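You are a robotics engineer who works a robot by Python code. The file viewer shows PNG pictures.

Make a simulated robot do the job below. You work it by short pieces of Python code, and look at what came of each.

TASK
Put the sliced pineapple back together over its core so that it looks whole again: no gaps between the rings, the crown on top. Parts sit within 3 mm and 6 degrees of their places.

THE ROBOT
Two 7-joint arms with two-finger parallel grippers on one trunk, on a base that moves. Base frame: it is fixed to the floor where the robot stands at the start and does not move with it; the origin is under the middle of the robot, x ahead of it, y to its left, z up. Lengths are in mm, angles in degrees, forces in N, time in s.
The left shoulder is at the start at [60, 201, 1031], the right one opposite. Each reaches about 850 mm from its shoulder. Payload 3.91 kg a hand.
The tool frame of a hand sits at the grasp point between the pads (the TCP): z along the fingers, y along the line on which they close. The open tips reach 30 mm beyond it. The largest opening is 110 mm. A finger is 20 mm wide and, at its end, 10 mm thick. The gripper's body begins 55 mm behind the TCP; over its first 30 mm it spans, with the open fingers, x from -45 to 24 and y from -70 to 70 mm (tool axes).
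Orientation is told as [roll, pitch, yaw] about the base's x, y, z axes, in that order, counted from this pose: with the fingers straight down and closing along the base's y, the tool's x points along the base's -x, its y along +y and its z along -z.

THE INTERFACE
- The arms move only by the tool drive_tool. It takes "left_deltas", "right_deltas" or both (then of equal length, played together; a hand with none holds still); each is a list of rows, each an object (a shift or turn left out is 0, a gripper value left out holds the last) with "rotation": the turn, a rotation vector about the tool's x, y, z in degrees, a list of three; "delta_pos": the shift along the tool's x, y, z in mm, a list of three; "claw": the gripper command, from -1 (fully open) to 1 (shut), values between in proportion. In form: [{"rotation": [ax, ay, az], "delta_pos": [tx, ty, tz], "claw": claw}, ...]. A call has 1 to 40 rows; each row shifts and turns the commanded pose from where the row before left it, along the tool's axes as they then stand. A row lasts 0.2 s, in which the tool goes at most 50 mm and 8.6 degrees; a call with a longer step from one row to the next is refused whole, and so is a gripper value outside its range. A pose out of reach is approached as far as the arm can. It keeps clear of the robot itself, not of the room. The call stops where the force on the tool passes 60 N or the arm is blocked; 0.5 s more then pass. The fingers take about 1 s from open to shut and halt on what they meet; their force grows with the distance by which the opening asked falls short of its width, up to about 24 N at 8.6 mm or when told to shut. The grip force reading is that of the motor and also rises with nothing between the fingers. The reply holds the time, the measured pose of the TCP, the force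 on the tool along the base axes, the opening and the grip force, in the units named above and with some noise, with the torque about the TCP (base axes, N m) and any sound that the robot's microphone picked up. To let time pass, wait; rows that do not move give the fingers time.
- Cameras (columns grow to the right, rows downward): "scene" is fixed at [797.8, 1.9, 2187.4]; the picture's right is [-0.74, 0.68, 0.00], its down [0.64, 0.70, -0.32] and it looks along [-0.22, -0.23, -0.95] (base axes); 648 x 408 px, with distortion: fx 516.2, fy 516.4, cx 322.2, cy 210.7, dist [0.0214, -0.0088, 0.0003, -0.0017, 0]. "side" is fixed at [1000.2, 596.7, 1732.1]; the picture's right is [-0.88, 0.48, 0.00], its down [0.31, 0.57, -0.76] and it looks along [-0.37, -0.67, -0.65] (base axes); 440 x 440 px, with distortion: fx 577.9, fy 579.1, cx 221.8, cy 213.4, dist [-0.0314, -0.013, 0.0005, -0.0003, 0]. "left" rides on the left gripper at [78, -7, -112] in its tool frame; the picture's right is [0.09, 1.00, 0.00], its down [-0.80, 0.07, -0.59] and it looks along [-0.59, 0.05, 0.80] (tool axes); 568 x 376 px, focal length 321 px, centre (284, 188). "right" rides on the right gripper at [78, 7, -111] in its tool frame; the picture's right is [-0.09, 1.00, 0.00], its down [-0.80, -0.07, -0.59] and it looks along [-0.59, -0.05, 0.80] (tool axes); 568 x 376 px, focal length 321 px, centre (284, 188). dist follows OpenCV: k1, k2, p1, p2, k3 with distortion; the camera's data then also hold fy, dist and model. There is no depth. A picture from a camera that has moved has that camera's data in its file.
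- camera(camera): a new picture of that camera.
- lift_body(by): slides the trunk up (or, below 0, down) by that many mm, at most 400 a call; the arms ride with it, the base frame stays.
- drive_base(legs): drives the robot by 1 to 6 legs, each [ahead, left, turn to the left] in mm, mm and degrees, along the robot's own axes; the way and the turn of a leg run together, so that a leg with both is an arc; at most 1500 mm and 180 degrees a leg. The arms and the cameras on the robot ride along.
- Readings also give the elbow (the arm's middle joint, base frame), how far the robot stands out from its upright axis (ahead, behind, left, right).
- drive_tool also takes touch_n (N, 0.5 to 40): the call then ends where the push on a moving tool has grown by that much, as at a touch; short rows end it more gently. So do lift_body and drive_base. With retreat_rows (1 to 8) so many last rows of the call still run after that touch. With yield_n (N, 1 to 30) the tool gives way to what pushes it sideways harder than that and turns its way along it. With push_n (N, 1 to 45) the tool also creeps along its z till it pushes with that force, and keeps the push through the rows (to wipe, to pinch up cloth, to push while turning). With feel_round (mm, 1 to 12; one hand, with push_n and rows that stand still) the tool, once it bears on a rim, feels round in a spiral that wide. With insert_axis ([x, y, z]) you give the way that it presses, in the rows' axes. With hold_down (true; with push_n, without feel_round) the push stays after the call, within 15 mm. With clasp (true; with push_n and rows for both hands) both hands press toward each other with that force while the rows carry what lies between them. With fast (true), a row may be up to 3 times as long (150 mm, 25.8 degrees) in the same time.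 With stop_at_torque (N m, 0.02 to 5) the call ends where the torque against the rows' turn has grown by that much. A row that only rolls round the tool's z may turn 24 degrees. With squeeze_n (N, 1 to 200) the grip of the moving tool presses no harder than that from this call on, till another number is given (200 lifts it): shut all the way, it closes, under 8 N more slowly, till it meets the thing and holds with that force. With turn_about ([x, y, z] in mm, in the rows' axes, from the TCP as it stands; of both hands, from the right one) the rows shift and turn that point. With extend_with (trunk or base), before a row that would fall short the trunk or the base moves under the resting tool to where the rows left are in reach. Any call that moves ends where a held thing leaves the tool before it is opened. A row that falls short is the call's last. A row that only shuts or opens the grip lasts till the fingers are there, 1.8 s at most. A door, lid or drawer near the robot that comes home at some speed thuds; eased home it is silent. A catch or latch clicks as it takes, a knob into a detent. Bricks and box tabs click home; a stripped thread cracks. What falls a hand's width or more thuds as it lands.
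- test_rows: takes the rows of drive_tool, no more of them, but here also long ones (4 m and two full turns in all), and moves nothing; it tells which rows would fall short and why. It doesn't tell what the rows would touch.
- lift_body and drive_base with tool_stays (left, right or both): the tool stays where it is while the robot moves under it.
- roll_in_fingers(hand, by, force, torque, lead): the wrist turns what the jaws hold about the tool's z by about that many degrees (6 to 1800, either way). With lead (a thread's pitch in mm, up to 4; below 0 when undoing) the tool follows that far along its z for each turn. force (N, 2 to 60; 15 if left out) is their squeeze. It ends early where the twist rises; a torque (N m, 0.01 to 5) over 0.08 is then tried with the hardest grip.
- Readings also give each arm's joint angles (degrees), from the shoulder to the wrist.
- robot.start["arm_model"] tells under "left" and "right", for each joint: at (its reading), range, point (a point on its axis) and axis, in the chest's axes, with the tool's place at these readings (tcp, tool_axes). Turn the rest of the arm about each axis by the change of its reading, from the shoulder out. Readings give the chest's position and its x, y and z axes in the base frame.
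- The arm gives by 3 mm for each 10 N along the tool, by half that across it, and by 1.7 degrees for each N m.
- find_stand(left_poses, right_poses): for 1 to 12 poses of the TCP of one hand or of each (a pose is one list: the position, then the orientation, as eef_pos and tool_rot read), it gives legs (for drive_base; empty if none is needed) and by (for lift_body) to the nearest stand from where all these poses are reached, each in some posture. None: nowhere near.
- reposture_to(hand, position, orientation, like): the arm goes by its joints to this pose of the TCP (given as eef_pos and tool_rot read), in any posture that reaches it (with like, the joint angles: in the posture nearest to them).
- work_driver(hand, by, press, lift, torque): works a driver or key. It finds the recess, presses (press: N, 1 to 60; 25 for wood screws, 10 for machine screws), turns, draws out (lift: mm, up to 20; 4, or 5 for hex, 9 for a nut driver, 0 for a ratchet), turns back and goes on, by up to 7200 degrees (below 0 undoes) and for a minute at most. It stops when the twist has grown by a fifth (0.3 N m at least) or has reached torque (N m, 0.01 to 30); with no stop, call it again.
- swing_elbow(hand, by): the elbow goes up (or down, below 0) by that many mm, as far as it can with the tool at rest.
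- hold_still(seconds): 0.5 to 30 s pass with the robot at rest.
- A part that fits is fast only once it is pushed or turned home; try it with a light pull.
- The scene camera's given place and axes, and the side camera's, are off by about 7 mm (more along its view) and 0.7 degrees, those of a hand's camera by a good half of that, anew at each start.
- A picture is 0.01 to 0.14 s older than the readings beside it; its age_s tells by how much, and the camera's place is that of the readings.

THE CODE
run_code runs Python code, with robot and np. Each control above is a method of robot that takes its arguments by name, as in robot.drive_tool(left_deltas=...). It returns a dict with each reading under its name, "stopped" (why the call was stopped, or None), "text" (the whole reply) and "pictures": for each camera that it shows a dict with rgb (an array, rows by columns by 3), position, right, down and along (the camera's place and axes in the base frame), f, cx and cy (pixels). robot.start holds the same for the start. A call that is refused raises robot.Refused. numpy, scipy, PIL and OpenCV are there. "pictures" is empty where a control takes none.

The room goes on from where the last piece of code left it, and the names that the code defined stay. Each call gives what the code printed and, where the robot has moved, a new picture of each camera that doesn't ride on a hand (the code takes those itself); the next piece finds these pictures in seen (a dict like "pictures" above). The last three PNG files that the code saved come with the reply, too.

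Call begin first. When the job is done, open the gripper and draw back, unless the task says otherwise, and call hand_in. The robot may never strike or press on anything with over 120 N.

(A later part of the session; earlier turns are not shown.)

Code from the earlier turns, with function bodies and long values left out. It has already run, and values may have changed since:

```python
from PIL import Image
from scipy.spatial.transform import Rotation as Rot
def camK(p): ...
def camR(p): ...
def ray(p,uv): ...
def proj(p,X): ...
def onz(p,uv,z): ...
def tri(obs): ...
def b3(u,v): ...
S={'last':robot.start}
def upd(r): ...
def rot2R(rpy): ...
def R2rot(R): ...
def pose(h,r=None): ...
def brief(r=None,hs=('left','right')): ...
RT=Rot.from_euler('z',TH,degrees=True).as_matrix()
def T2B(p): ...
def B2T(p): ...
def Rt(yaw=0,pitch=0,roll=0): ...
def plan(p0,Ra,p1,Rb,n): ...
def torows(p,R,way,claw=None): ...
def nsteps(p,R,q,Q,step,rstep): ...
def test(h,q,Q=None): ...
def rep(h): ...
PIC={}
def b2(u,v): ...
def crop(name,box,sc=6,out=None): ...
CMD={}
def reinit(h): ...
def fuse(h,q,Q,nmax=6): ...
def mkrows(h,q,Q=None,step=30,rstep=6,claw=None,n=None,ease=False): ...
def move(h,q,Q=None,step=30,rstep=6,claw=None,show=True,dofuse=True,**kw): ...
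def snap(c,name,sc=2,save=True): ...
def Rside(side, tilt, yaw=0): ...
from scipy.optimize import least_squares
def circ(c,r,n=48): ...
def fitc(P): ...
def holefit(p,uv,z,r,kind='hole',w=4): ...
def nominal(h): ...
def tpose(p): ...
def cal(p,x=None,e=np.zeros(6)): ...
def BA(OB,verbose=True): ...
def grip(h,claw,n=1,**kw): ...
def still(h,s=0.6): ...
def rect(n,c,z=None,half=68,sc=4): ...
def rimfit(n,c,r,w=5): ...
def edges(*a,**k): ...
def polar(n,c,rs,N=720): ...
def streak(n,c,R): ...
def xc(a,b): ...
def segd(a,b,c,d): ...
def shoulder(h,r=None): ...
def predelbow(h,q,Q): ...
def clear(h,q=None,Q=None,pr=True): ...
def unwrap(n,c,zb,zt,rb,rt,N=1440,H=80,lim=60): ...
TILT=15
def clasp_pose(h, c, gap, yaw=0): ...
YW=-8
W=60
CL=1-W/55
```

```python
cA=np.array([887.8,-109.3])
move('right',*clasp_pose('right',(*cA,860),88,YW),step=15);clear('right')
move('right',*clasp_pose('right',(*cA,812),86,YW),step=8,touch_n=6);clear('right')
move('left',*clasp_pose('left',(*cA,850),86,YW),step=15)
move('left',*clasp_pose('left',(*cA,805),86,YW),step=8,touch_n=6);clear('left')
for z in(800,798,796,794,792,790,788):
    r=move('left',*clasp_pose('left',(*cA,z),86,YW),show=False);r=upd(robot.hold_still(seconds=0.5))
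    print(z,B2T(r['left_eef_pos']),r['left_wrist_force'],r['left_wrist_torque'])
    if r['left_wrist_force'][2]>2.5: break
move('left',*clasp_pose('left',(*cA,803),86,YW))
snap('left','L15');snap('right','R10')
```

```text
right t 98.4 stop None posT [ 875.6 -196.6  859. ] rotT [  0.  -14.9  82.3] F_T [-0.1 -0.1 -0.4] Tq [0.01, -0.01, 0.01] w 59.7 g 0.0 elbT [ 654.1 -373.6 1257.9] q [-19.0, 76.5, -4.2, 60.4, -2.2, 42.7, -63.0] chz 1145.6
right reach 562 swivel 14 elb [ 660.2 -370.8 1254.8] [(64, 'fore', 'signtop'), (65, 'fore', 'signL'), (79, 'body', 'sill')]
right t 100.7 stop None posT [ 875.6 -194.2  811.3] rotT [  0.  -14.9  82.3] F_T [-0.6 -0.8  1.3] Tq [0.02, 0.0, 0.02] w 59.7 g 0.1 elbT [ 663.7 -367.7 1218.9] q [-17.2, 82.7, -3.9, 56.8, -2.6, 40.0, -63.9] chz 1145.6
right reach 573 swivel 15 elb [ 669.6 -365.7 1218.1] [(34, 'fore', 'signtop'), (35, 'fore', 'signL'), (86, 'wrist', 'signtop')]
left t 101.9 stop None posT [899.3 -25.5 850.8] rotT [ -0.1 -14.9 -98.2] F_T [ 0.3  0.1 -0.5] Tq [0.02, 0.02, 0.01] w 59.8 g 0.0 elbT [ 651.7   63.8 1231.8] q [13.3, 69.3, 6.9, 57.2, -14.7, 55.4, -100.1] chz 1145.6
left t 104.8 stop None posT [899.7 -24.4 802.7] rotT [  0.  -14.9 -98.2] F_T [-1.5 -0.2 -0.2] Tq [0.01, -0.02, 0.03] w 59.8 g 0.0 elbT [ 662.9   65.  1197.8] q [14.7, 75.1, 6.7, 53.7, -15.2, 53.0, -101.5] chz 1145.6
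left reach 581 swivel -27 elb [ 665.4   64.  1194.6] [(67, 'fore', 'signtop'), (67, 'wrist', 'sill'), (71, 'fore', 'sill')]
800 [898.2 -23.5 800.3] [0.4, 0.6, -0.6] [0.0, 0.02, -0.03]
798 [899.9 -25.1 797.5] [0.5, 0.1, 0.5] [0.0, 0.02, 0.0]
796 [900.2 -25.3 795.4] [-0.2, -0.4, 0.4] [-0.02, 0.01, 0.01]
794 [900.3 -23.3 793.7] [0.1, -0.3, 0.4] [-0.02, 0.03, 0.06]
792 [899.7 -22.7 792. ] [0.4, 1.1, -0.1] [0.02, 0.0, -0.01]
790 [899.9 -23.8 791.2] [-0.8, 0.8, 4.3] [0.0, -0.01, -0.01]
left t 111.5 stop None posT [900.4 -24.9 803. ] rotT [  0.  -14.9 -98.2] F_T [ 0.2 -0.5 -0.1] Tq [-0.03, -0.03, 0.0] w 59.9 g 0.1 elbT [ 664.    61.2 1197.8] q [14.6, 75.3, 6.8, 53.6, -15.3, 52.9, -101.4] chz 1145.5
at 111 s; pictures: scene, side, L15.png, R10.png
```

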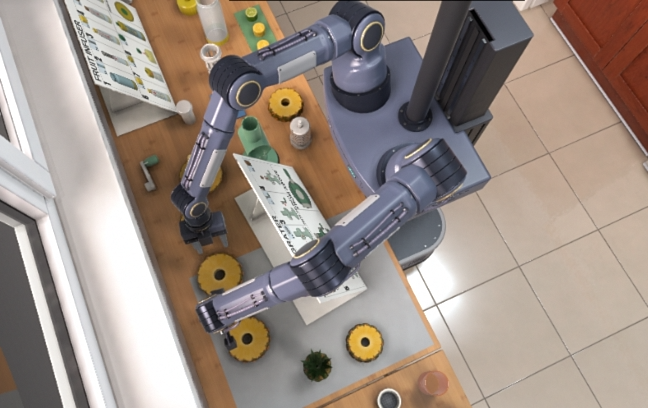

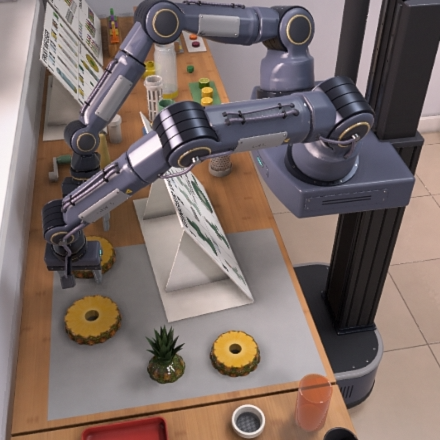

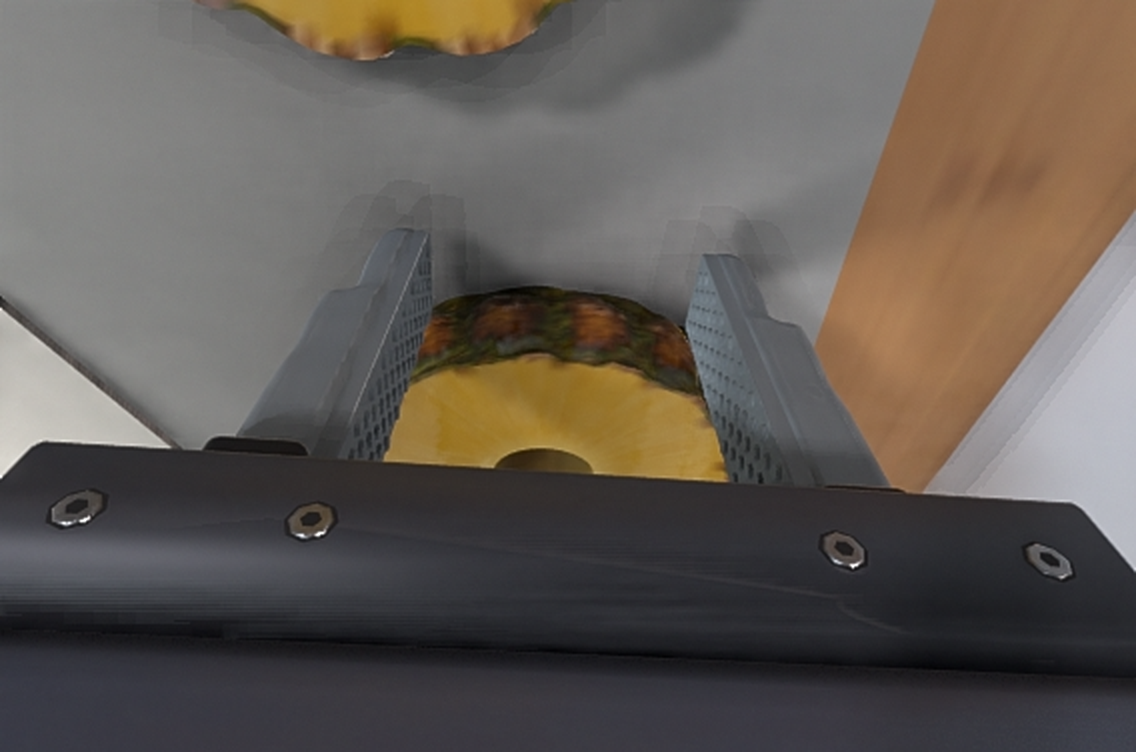

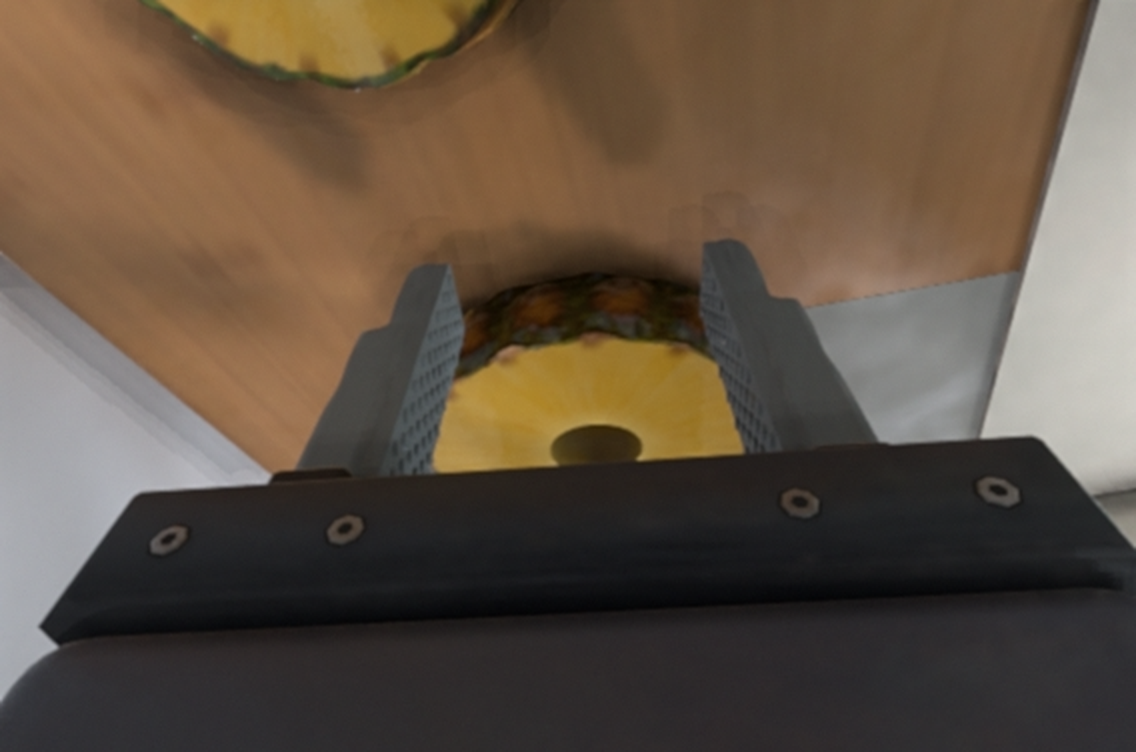

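```python
HS=('left','right')
CS={}
def move2(c,gap,yaw,step=10,rstep=2,n=None,ease=False,dofuse=False,tail=3,pr=True,**kw):
    c=np.array(c,float);c0,g0,y0=CS['c'],CS['gap'],CS['yaw']
    n=n or max(1,int(np.ceil(max(np.linalg.norm(c-c0)/step,abs(gap-g0)/step,abs(yaw-y0)/rstep))))
    s=np.arange(1,n+1)/n
    if ease: s=(1-np.cos(np.pi*s))/2
    rows={}
    for h in HS:
        way=[clasp_pose(h,c0+(c-c0)*t,g0+(gap-g0)*t,y0+(yaw-y0)*t) for t in s]
        rows[h+'_deltas']=torows(*CMD[h],way)+[{}]*tail
    r=upd(robot.drive_tool(**rows,**kw))
    CS.update(c=c,gap=gap,yaw=yaw)
    for h in HS:
        if r['stopped']: reinit(h)
        elif dofuse: fuse(h,*clasp_pose(h,c,gap,yaw))
        else: CMD[h]=clasp_pose(h,c,gap,yaw)
    return rep2(pr)
def rep2(pr=True):
    r=S['last'];M=RT@Rot.from_euler('z',CS['yaw'],degrees=True).as_matrix()
    FL=np.array(r['left_wrist_force'])@M;FR=np.array(r['right_wrist_force'])@M
    pl,pr_=pose('left')[0],pose('right')[0]
    if pr: print('t',r['time_s'],r['stopped'],'cmd',CS['c'],CS['gap'],'mid',B2T((pl+pr_)/2),'d/2',(pl-pr_)@M/2,'FL',FL,'FR',FR,'net',FL+FR,'w',r['left_gripper_width'],r['right_gripper_width'])
    for l in r['text'].split('\n'):
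        if any(w in l.lower() for w in ['sound','heard','thud','click','short']): print('  !!',l)
    return (FL[1]-FR[1])/2,FL+FR
CS.update(c=np.array([*cA,803]),gap=86,yaw=YW)
move2((*cA,796),84,YW,n=4,dofuse=True)
move2((*cA,796),78,YW,n=3,dofuse=True)
move2((*cA,796),74,YW,n=3,dofuse=True)
g=74
while g>60:
    g-=1.5;f,net=move2((*cA,796),g,YW,n=2)
    if f>14: break
clear('right')
snap('left','L16');snap('right','R11')
```

```text
t 112.9 None cmd [ 887.8 -109.3  796. ] 84 mid [ 887.5 -108.7  795.5] d/2 [-0.7 83.6 -0.5] FL [0.  0.4 0.3] FR [-0.4 -0.4  0.7] net [-0.3 -0.   1. ] w 59.9 59.7
t 114.2 None cmd [ 887.8 -109.3  796. ] 78 mid [ 888.  -108.8  795.5] d/2 [-0.7 77.5 -1.4] FL [0.1 0.3 1.1] FR [-0.8 -0.1  0.1] net [-0.8  0.2  1.2] w 59.9 59.7
t 115.5 None cmd [ 887.8 -109.3  796. ] 74 mid [ 887.2 -109.5  796.7] d/2 [ 0.8 74.6 -0.7] FL [-0.1 -0.5  0.2] FR [ 0.4  0.2 -0.3] net [ 0.4 -0.3 -0.1] w 59.9 59.7
t 116.6 None cmd [ 887.8 -109.3  796. ] 72.5 mid [ 887.3 -109.6  796.6] d/2 [-0.9 73.2 -0.1] FL [-0.3  0.6 -0.1] FR [1.3 0.5 0.5] net [1.  1.2 0.4] w 59.9 59.7
t 117.7 None cmd [ 887.8 -109.3  796. ] 71.0 mid [ 887.7 -109.7  796.5] d/2 [ 0.  70.1  0.1] FL [-0.3  0.1 -0.4] FR [0.  0.1 0.9] net [-0.2  0.2  0.5] w 59.9 59.7
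t 118.8 None cmd [ 887.8 -109.3  796. ] 69.5 mid [ 887.4 -108.8  796.2] d/2 [-0.1 70.4  0.3] FL [-0.4  0.   0. ] FR [ 0.5 -1.5 -0.7] net [ 0.2 -1.5 -0.7] w 60.1 59.8
t 119.9 None cmd [ 887.8 -109.3  796. ] 68.0 mid [ 888.2 -109.4  795.9] d/2 [-0.2 69.2 -0.2] FL [-0.2  3.   2.7] FR [ 1.  -5.1  1.2] net [ 0.8 -2.1  3.9] w 60.0 59.8
t 121.0 None cmd [ 887.8 -109.3  796. ] 66.5 mid [ 888.2 -109.3  795.8] d/2 [-0.2 68.6 -0.2] FL [-0.7  3.9  2.1] FR [-0.3 -3.8  0.3] net [-1.1  0.1  2.4] w 60.1 60.0
t 122.1 None cmd [ 887.8 -109.3  796. ] 65.0 mid [ 888.3 -108.8  796. ] d/2 [-0.3 68.4 -0.2] FL [-0.3  5.5  0. ] FR [-0.6 -6.   2.9] net [-0.9 -0.6  2.9] w 60.1 60.2
t 123.2 None cmd [ 887.8 -109.3  796. ] 63.5 mid [ 888.3 -108.6  796.2] d/2 [-0.4 68.  -0.5] FL [-0.6  6.4  1.1] FR [ 0.5 -9.2  2.7] net [-0.1 -2.7  3.8] w 60.1 60.2
t 124.3 None cmd [ 887.8 -109.3  796. ] 62.0 mid [ 888.7 -108.6  796. ] d/2 [-0.5 67.6 -0.2] FL [-1.   8.8 -0.3] FR [ -0.  -10.4   3.7] net [-1.  -1.6  3.4] w 60.3 60.2
t 125.4 None cmd [ 887.8 -109.3  796. ] 60.5 mid [ 888.7 -109.2  796.8] d/2 [-0.5 66.7  0.5] FL [-0.  11.5 -0.4] FR [  0.5 -11.7   1.9] net [ 0.5 -0.2  1.5] w 60.8 60.2
t 126.5 None cmd [ 887.8 -109.3  796. ] 59.0 mid [ 888.1 -108.8  796.6] d/2 [ 0.3 66.1  0.6] FL [ 0.2 13.   1. ] FR [  0.4 -14.5   4. ] net [ 0.5 -1.5  5. ] w 60.8 60.5
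right reach 589 swivel 13 elb [ 667.3 -345.7 1196.3] [(24, 'fore', 'signtop'), (29, 'fore', 'signL'), (94, 'wrist', 'signtop')]
at 127 s; pictures: scene, side, L16.png, R11.png
```

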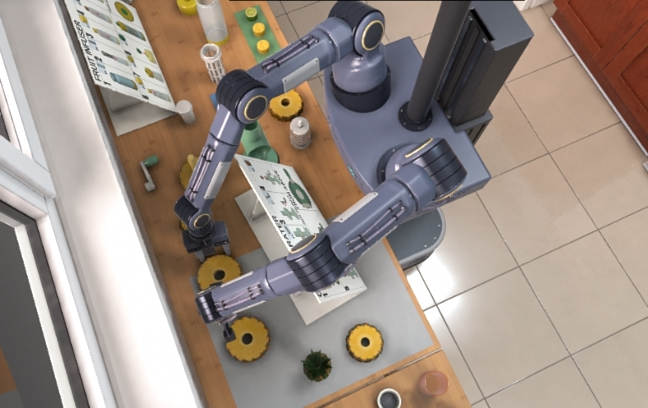

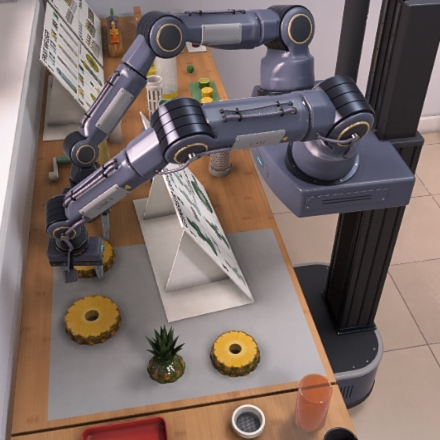

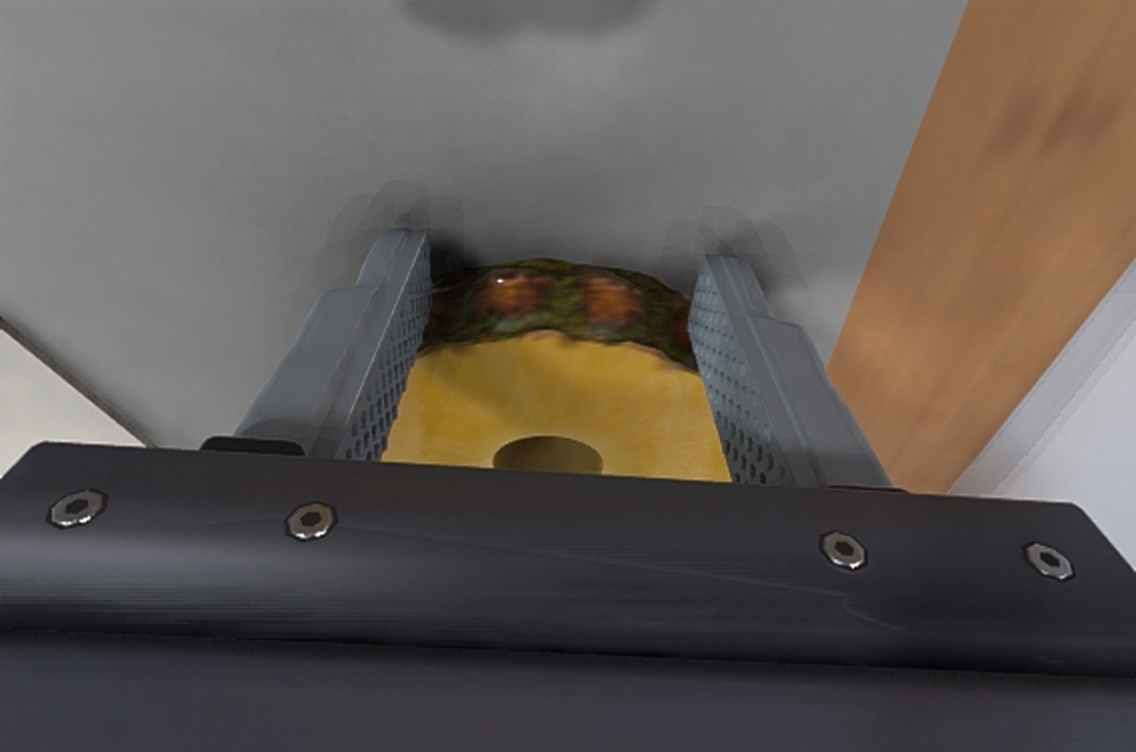

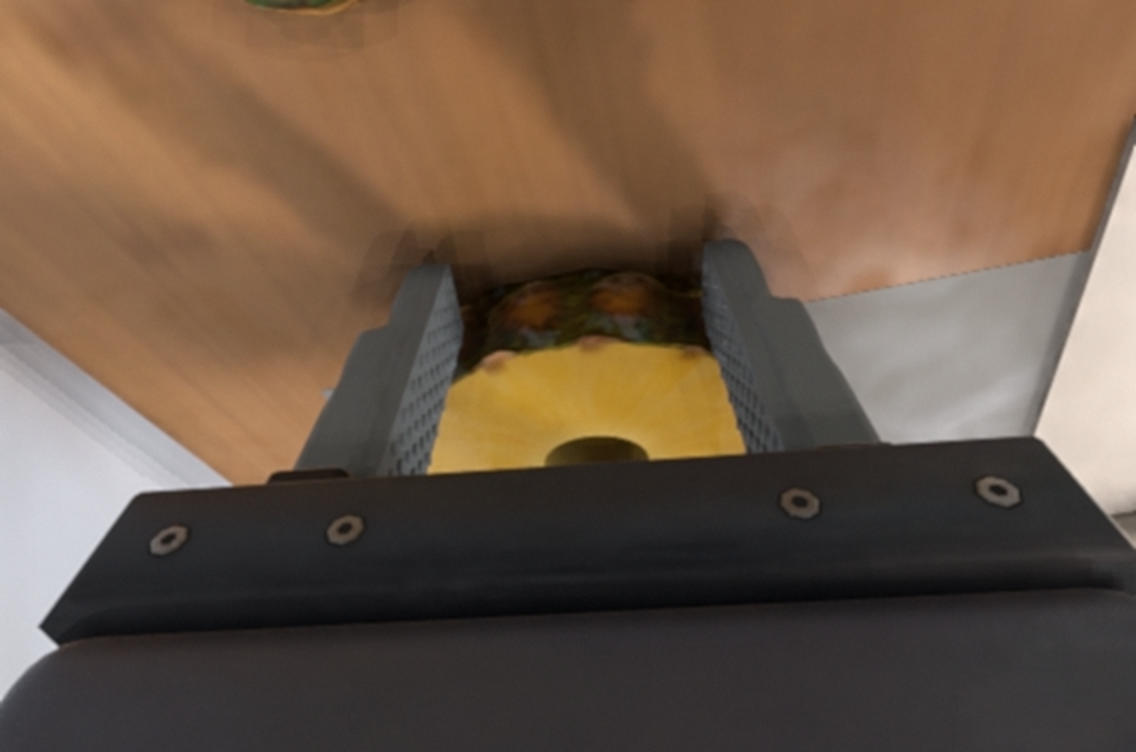

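```python
move2((*cA,811),59,YW,n=6,ease=True)
snap('left','L17');
upd(robot.hold_still(seconds=2));rep2()
snap('left','L18',save=False);snap('right','R12')
a=np.hstack([PIC[n]['rgb'][110:245,190:380] for n in('L16','L17','L18')]);Image.fromarray(a).resize((a.shape[1]*3,a.shape[0]*3),Image.BICUBIC).save('cmp.png')
```

```text
t 128.4 None cmd [ 887.8 -109.3  811. ] 59 mid [ 888.7 -108.1  810.6] d/2 [-0.7 66.1  2.1] FL [ 0.3 13.5 -0.9] FR [  0.2 -13.8  -1.4] net [ 0.5 -0.3 -2.3] w 60.8 60.5
t 130.4 None cmd [ 887.8 -109.3  811. ] 59 mid [ 888.6 -108.2  810.6] d/2 [-0.8 66.2  2. ] FL [-0.4 14.3 -0.5] FR [  0.4 -13.7  -2. ] net [ 0.   0.6 -2.5] w 60.8 60.5
at 130 s; pictures: scene, side, L17.png, R12.png, cmp.png
```

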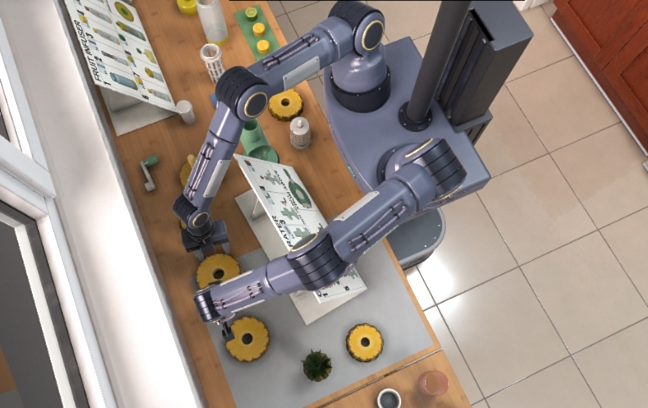

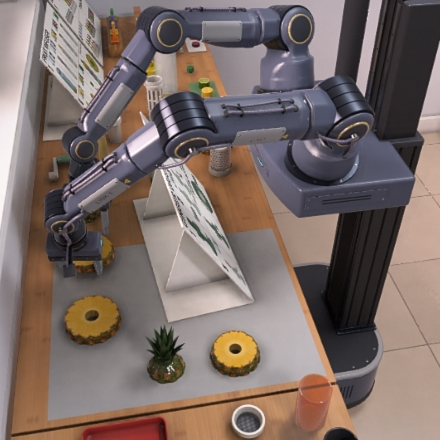

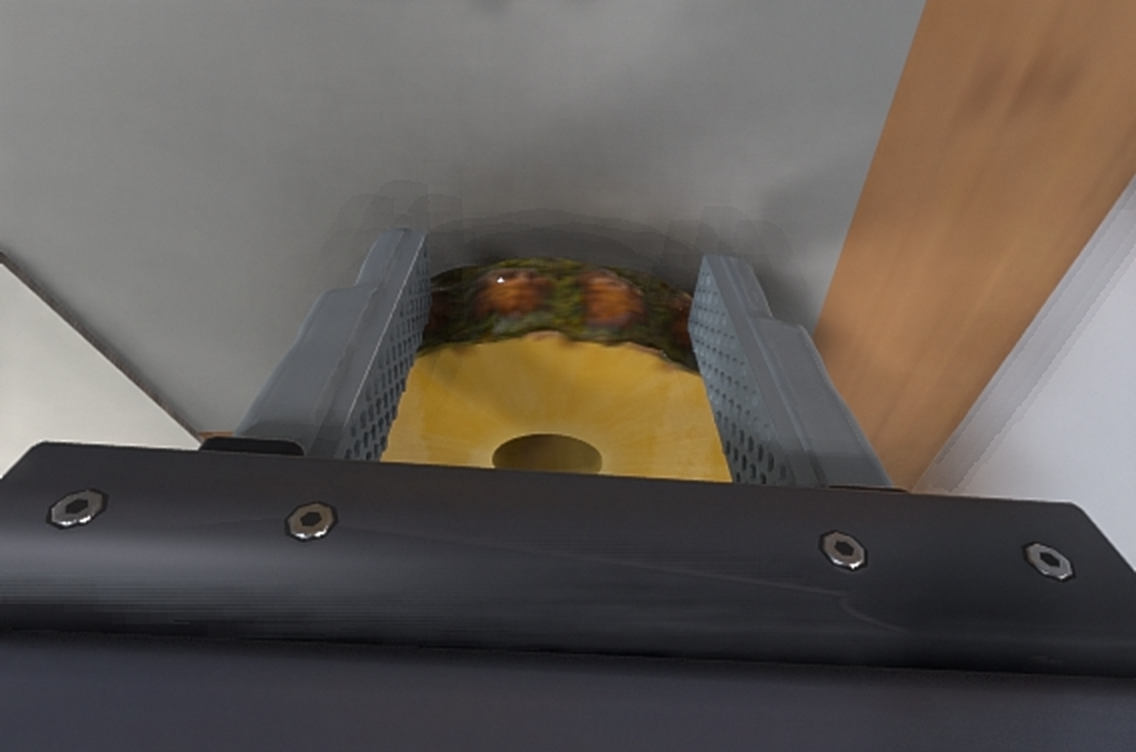

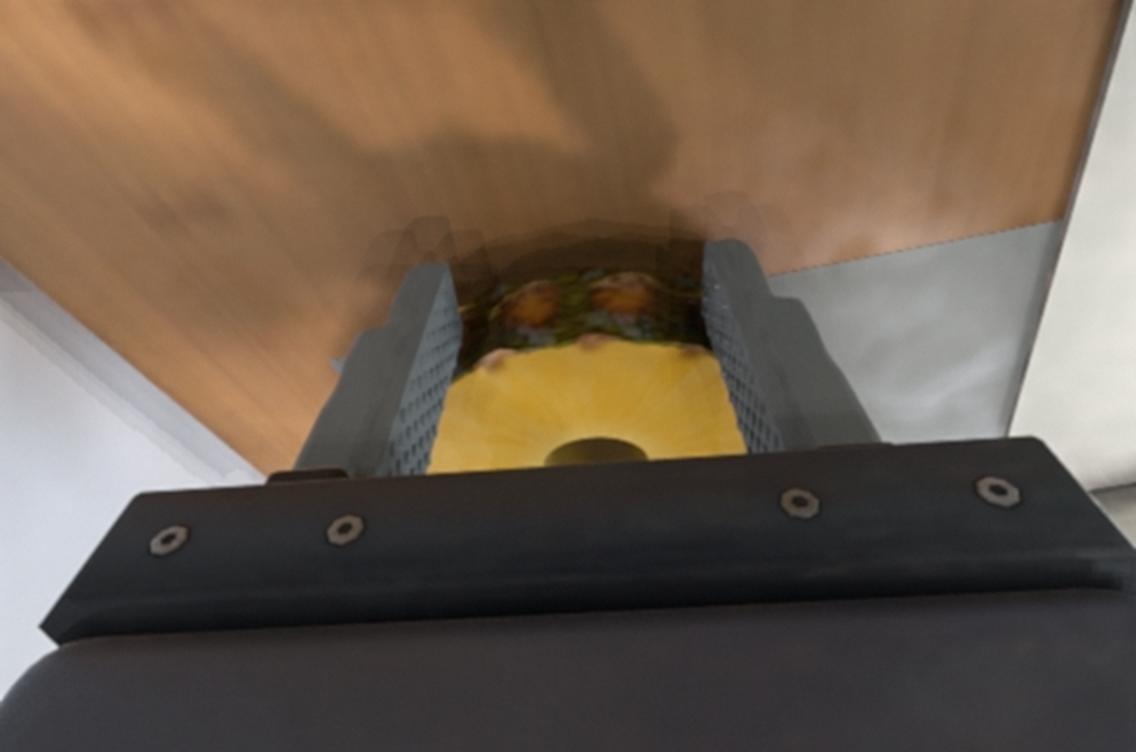

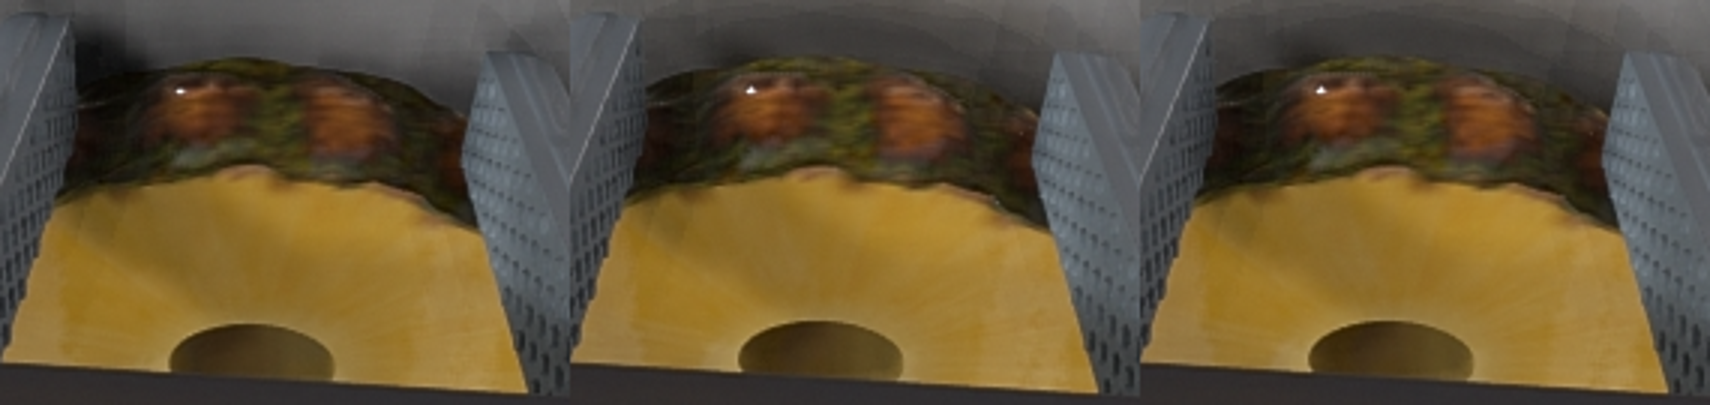

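```python
DZ={'left':0.,'right':0.}
def clasp_pose(h,c,gap,yaw=0):
    s=1 if h=='left' else -1
    d=Rot.from_euler('z',yaw,degrees=True).as_matrix()@np.array([0,s*gap,DZ[h]])
    return T2B(np.array(c,float)+d),Rside(s,TILT,yaw)
DZ.update(left=-1,right=1)
move2((*cA,870),58,YW,n=10,ease=True)
move2((*cA,968),58,YW,n=14,ease=True);clear('left');clear('right')
move2((865,-290,968),58,YW,n=20,ease=True);clear('left');clear('right')
snap('right','R13');snap('left','L19')
print(proj(cal(PIC['R13']),T2B([835.5,-402.5,911]))*2+.5,proj(cal(PIC['R13']),T2B([835.5,-402.5,792]))*2+.5)
```

```text
t 133.1 None cmd [ 887.8 -109.3  870. ] 58 mid [ 888.1 -108.8  869.2] d/2 [-0.5 65.6  0. ] FL [ 1.2 16.7 -0.9] FR [ -0.  -15.9  -1.4] net [ 1.2  0.8 -2.3] w 60.8 60.9
t 136.6 None cmd [ 887.8 -109.3  968. ] 58 mid [ 888.2 -107.7  966.5] d/2 [-0.6 65.7 -0.4] FL [-0.  15.3 -0.8] FR [ -0.3 -14.6  -1.9] net [-0.3  0.8 -2.7] w 61.0 60.8
left reach 557 swivel -25 elb [ 629.4   53.5 1307.1] [(58, 'body', 'sill'), (59, 'f2', 'sill'), (96, 'wrist', 'sill')]
right reach 571 swivel 13 elb [ 633.4 -361.4 1308.4] [(71, 'body', 'signtop'), (76, 'body', 'sill'), (78, 'f1', 'sill')]
t 141.3 None cmd [ 865. -290.  968.] 58 mid [ 866.4 -290.   966.2] d/2 [ 0.1 65.  -0.5] FL [ 0.7 13.3 -1.5] FR [  0.8 -13.5  -0.5] net [ 1.4 -0.2 -2. ] w 61.2 61.4
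left reach 551 swivel -24 elb [ 641.5  -44.9 1313.3] [(68, 'body', 'signtop'), (76, 'body', 'sill'), (81, 'f2', 'sill')]
right reach 504 swivel 15 elb [ 612.8 -477.7 1354. ] [(49, 'body', 'signL'), (49, 'body', 'signtop'), (63, 'f2', 'signL')]
[619.2 -40.2] [ 594.3 -178.1]
at 141 s; pictures: scene, side, R13.png, L19.png
```

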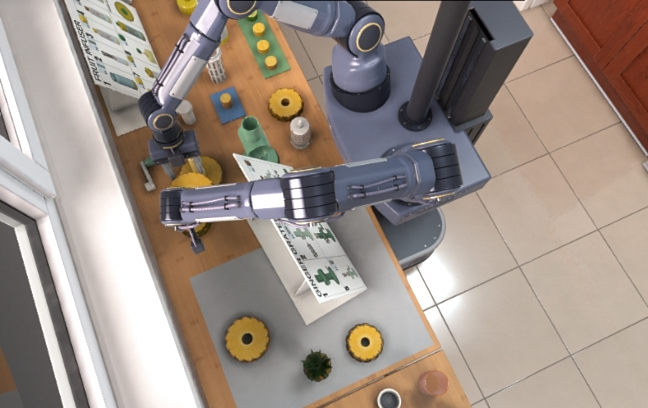

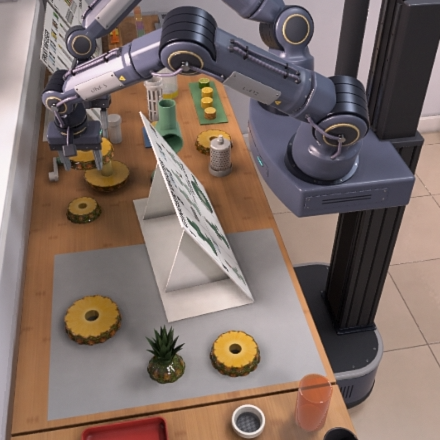

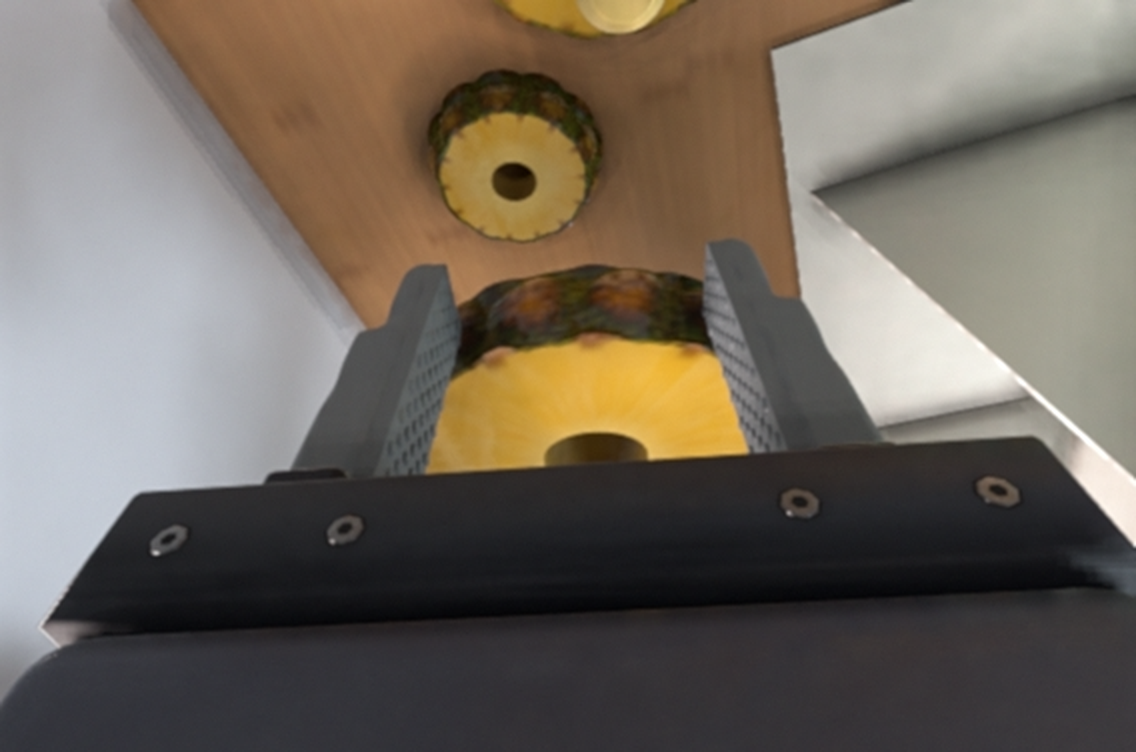

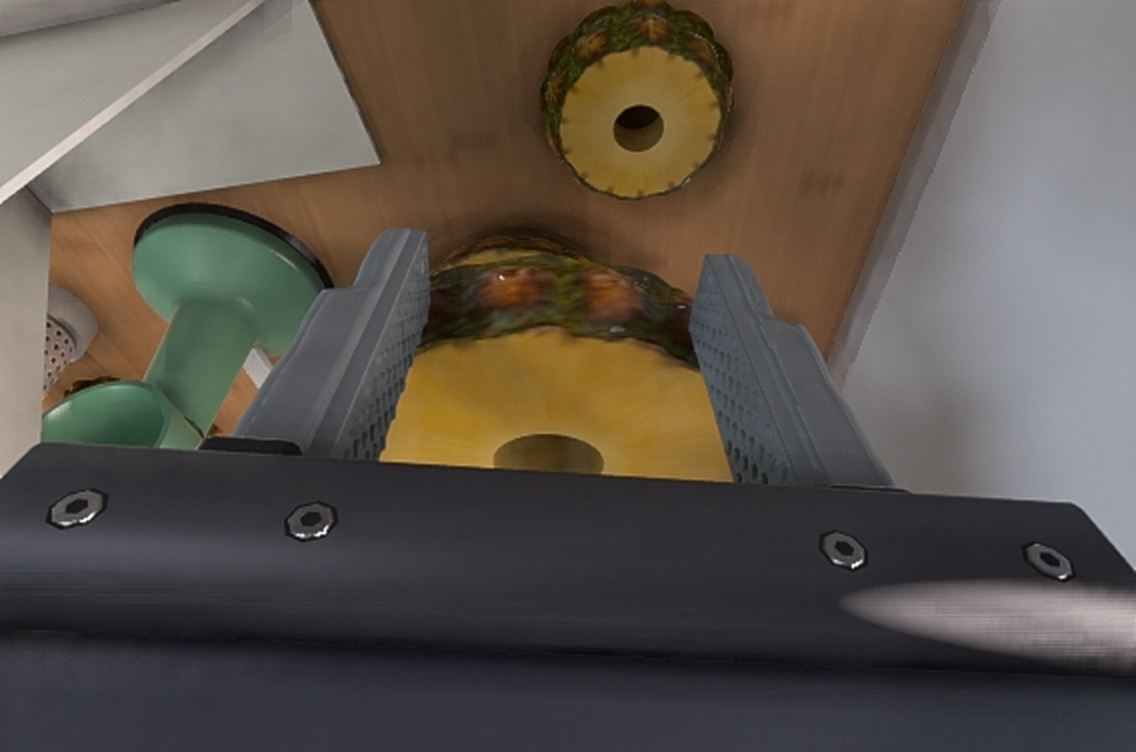

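```python
def snapm(c,n,**k):
    p=snap(c,n,**k);p.pop('cmd',None);return p
move2((850,-355,966),57,YW,n=8,ease=True)
snapm('right','R14');print(proj(cal(PIC['R14']),T2B([835.5,-402.5,911]))*2+.5)
move2((835,-403,962),57,YW,n=8,ease=True);clear('left');clear('right')
snapm('right','R15');snapm('left','L20')
```

```text
t 143.6 None cmd [ 850. -355.  966.] 57 mid [ 850.  -356.4  965. ] d/2 [ 0.6 65.3 -0.1] FL [ 0.1 16.1 -0.9] FR [ -0.3 -15.5  -1.6] net [-0.3  0.5 -2.5] w 61.3 61.3
[604.3 248.9]
t 145.9 None cmd [ 835. -403.  962.] 57 mid [ 835.6 -405.3  960.6] d/2 [ 1.  64.6  0.6] FL [-0.2 15.8 -1.6] FR [  0.6 -16.2  -1.7] net [ 0.3 -0.4 -3.3] w 61.6 61.4
left reach 561 swivel -24 elb [ 640.1 -113.9 1302.9] [(25, 'body', 'signL'), (25, 'body', 'signtop'), (42, 'f1', 'signL')]
right reach 474 swivel 16 elb [ 586.  -546.2 1365.7] [(60, 'f2', 'barrel'), (82, 'body', 'green'), (84, 'f2', 'green')]
at 146 s; pictures: scene, side, R14.png, R15.png, L20.png
```

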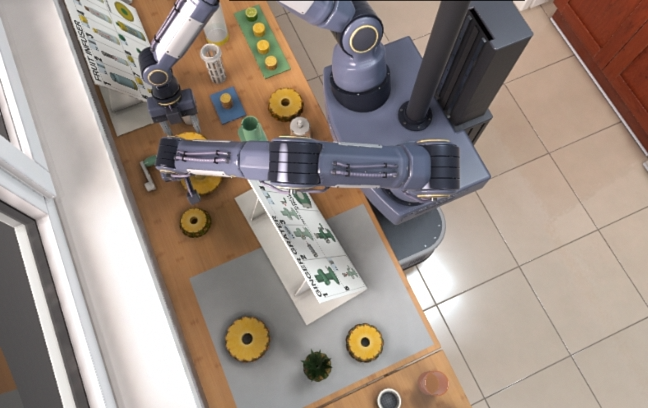

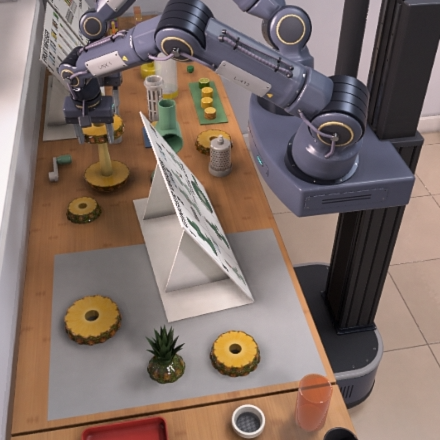

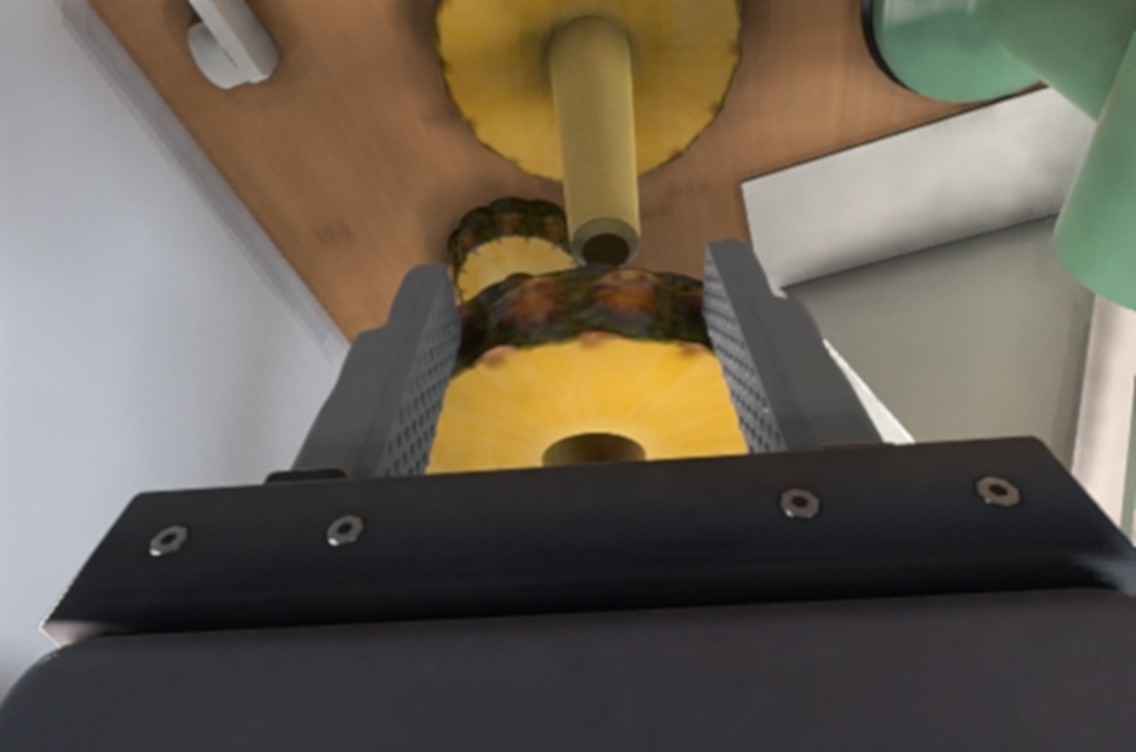

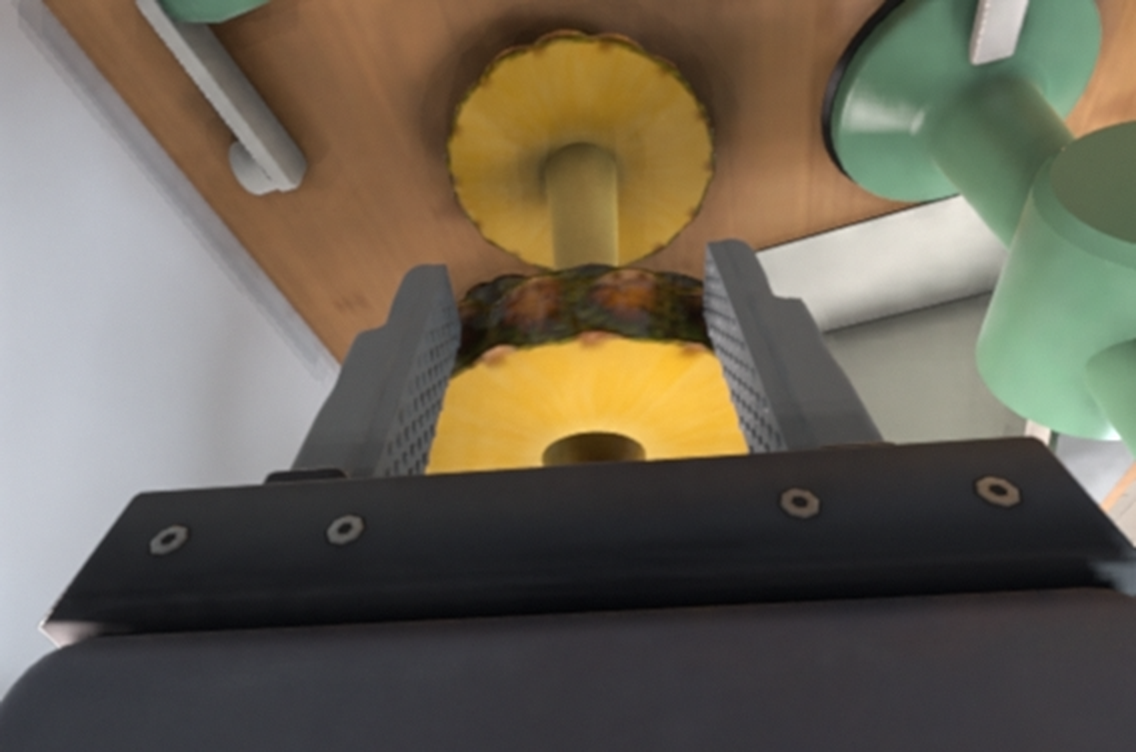

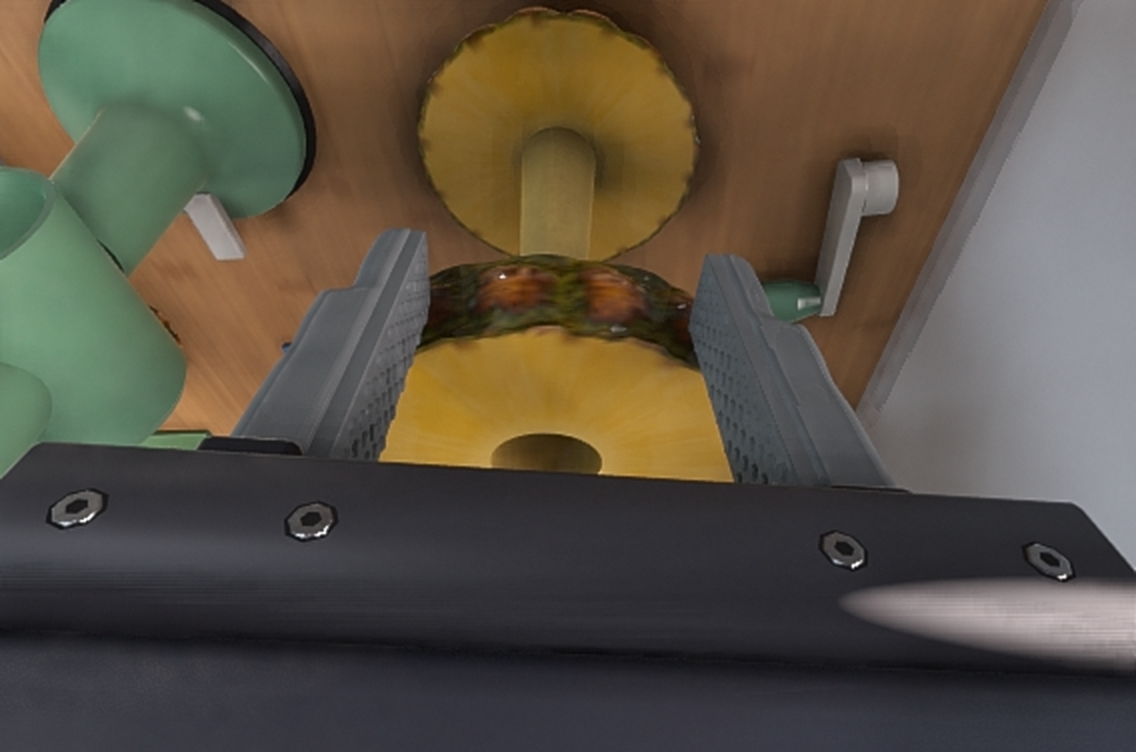

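```python
def arcfit(n,c,r,kind,ymax,w=4,fixr=False):
    p=cal(PIC[n]);z=c[2]
    for _ in range(3):
        E=edges(p,c,r,kind,w,96);E=E[E[:,1]<ymax];P=onz(p,E,z)
        if fixr:
            s=least_squares(lambda x:np.linalg.norm(P[:,:2]-x,axis=1)-r,c[:2],loss='soft_l1',f_scale=.3);c=np.r_[s.x,z]
        else: c,r,s=fitc(P)
    return c,r
for n,ym in(('R15',228),('L20',229)):
    cb,rb=arcfit(n,T2B([835.5,-402.5,792]),60,'rim',125)
    ch,rh=arcfit(n,T2B([835.6,-405,946.5]),15.8,'hole',ym,fixr=True)
    print(n,'base',B2T(cb),rb,'hole',B2T(ch))
```

```text
R15 base [ 835.5 -404.3  792. ] 59.59595226421112 hole [ 835.6 -403.7  946.5]
L20 base [ 835.9 -404.2  792. ] 59.84565315537481 hole [ 836.9 -409.1  946.5]
at 146 s; pictures: none, as the robot has not moved
```

```python
cc=np.array([834.6,-401.0])
for z,n in[(952,3),(940,4),(915,6),(885,6),(860,6)]:
    f,net=move2((*cc,z),57,YW,n=n,tail=2)
    if net[2]>0.5 or np.linalg.norm(net[:2])>3: print('contact');break
clear('left');clear('right')
snapm('right','R16');snapm('left','L21')
```

```text
t 147.0 None cmd [ 834.6 -401.   952. ] 57 mid [ 834.6 -403.4  951.7] d/2 [-0.7 64.6 -0.1] FL [ 0.7 15.3 -0.8] FR [ -0.4 -16.8  -0.9] net [ 0.3 -1.4 -1.7] w 61.3 61.4
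t 148.3 None cmd [ 834.6 -401.   940. ] 57 mid [ 835.6 -402.6  939.5] d/2 [-0.1 65.7 -0.8] FL [-0.6 15.9 -1.2] FR [  1.5 -16.   -0.2] net [ 0.8 -0.  -1.4] w 61.7 61.4
t 150.0 None cmd [ 834.6 -401.   915. ] 57 mid [ 835.8 -403.1  914.3] d/2 [-0.2 65.4 -0.4] FL [ 0.3 16.6 -1.2] FR [  0.7 -16.5  -0.7] net [ 1.   0.2 -1.9] w 61.7 61.3
t 151.8 None cmd [ 834.6 -401.   885. ] 57 mid [ 834.1 -402.4  884.3] d/2 [-0.3 65.4 -0.3] FL [ 0.4 15.8 -1.2] FR [  0.5 -17.   -0.3] net [ 0.9 -1.2 -1.5] w 61.7 61.3
t 153.5 None cmd [ 834.6 -401.   860. ] 57 mid [ 834.7 -402.6  859.5] d/2 [ 0.1 64.7 -0.4] FL [-0.1 16.1 -0.9] FR [ -0.3 -15.2  -0.9] net [-0.4  0.9 -1.8] w 61.5 61.5
left reach 565 swivel -25 elb [ 662.1 -122.9 1242.8] [(57, 'fore', 'signtop'), (57, 'body', 'signL'), (59, 'wrist', 'signL')]
right reach 482 swivel 16 elb [ 628.4 -549.4 1304.4] [(45, 'body', 'barrel'), (52, 'f2', 'barrel'), (64, 'cam', 'white')]
at 154 s; pictures: scene, side, R16.png, L21.png
```

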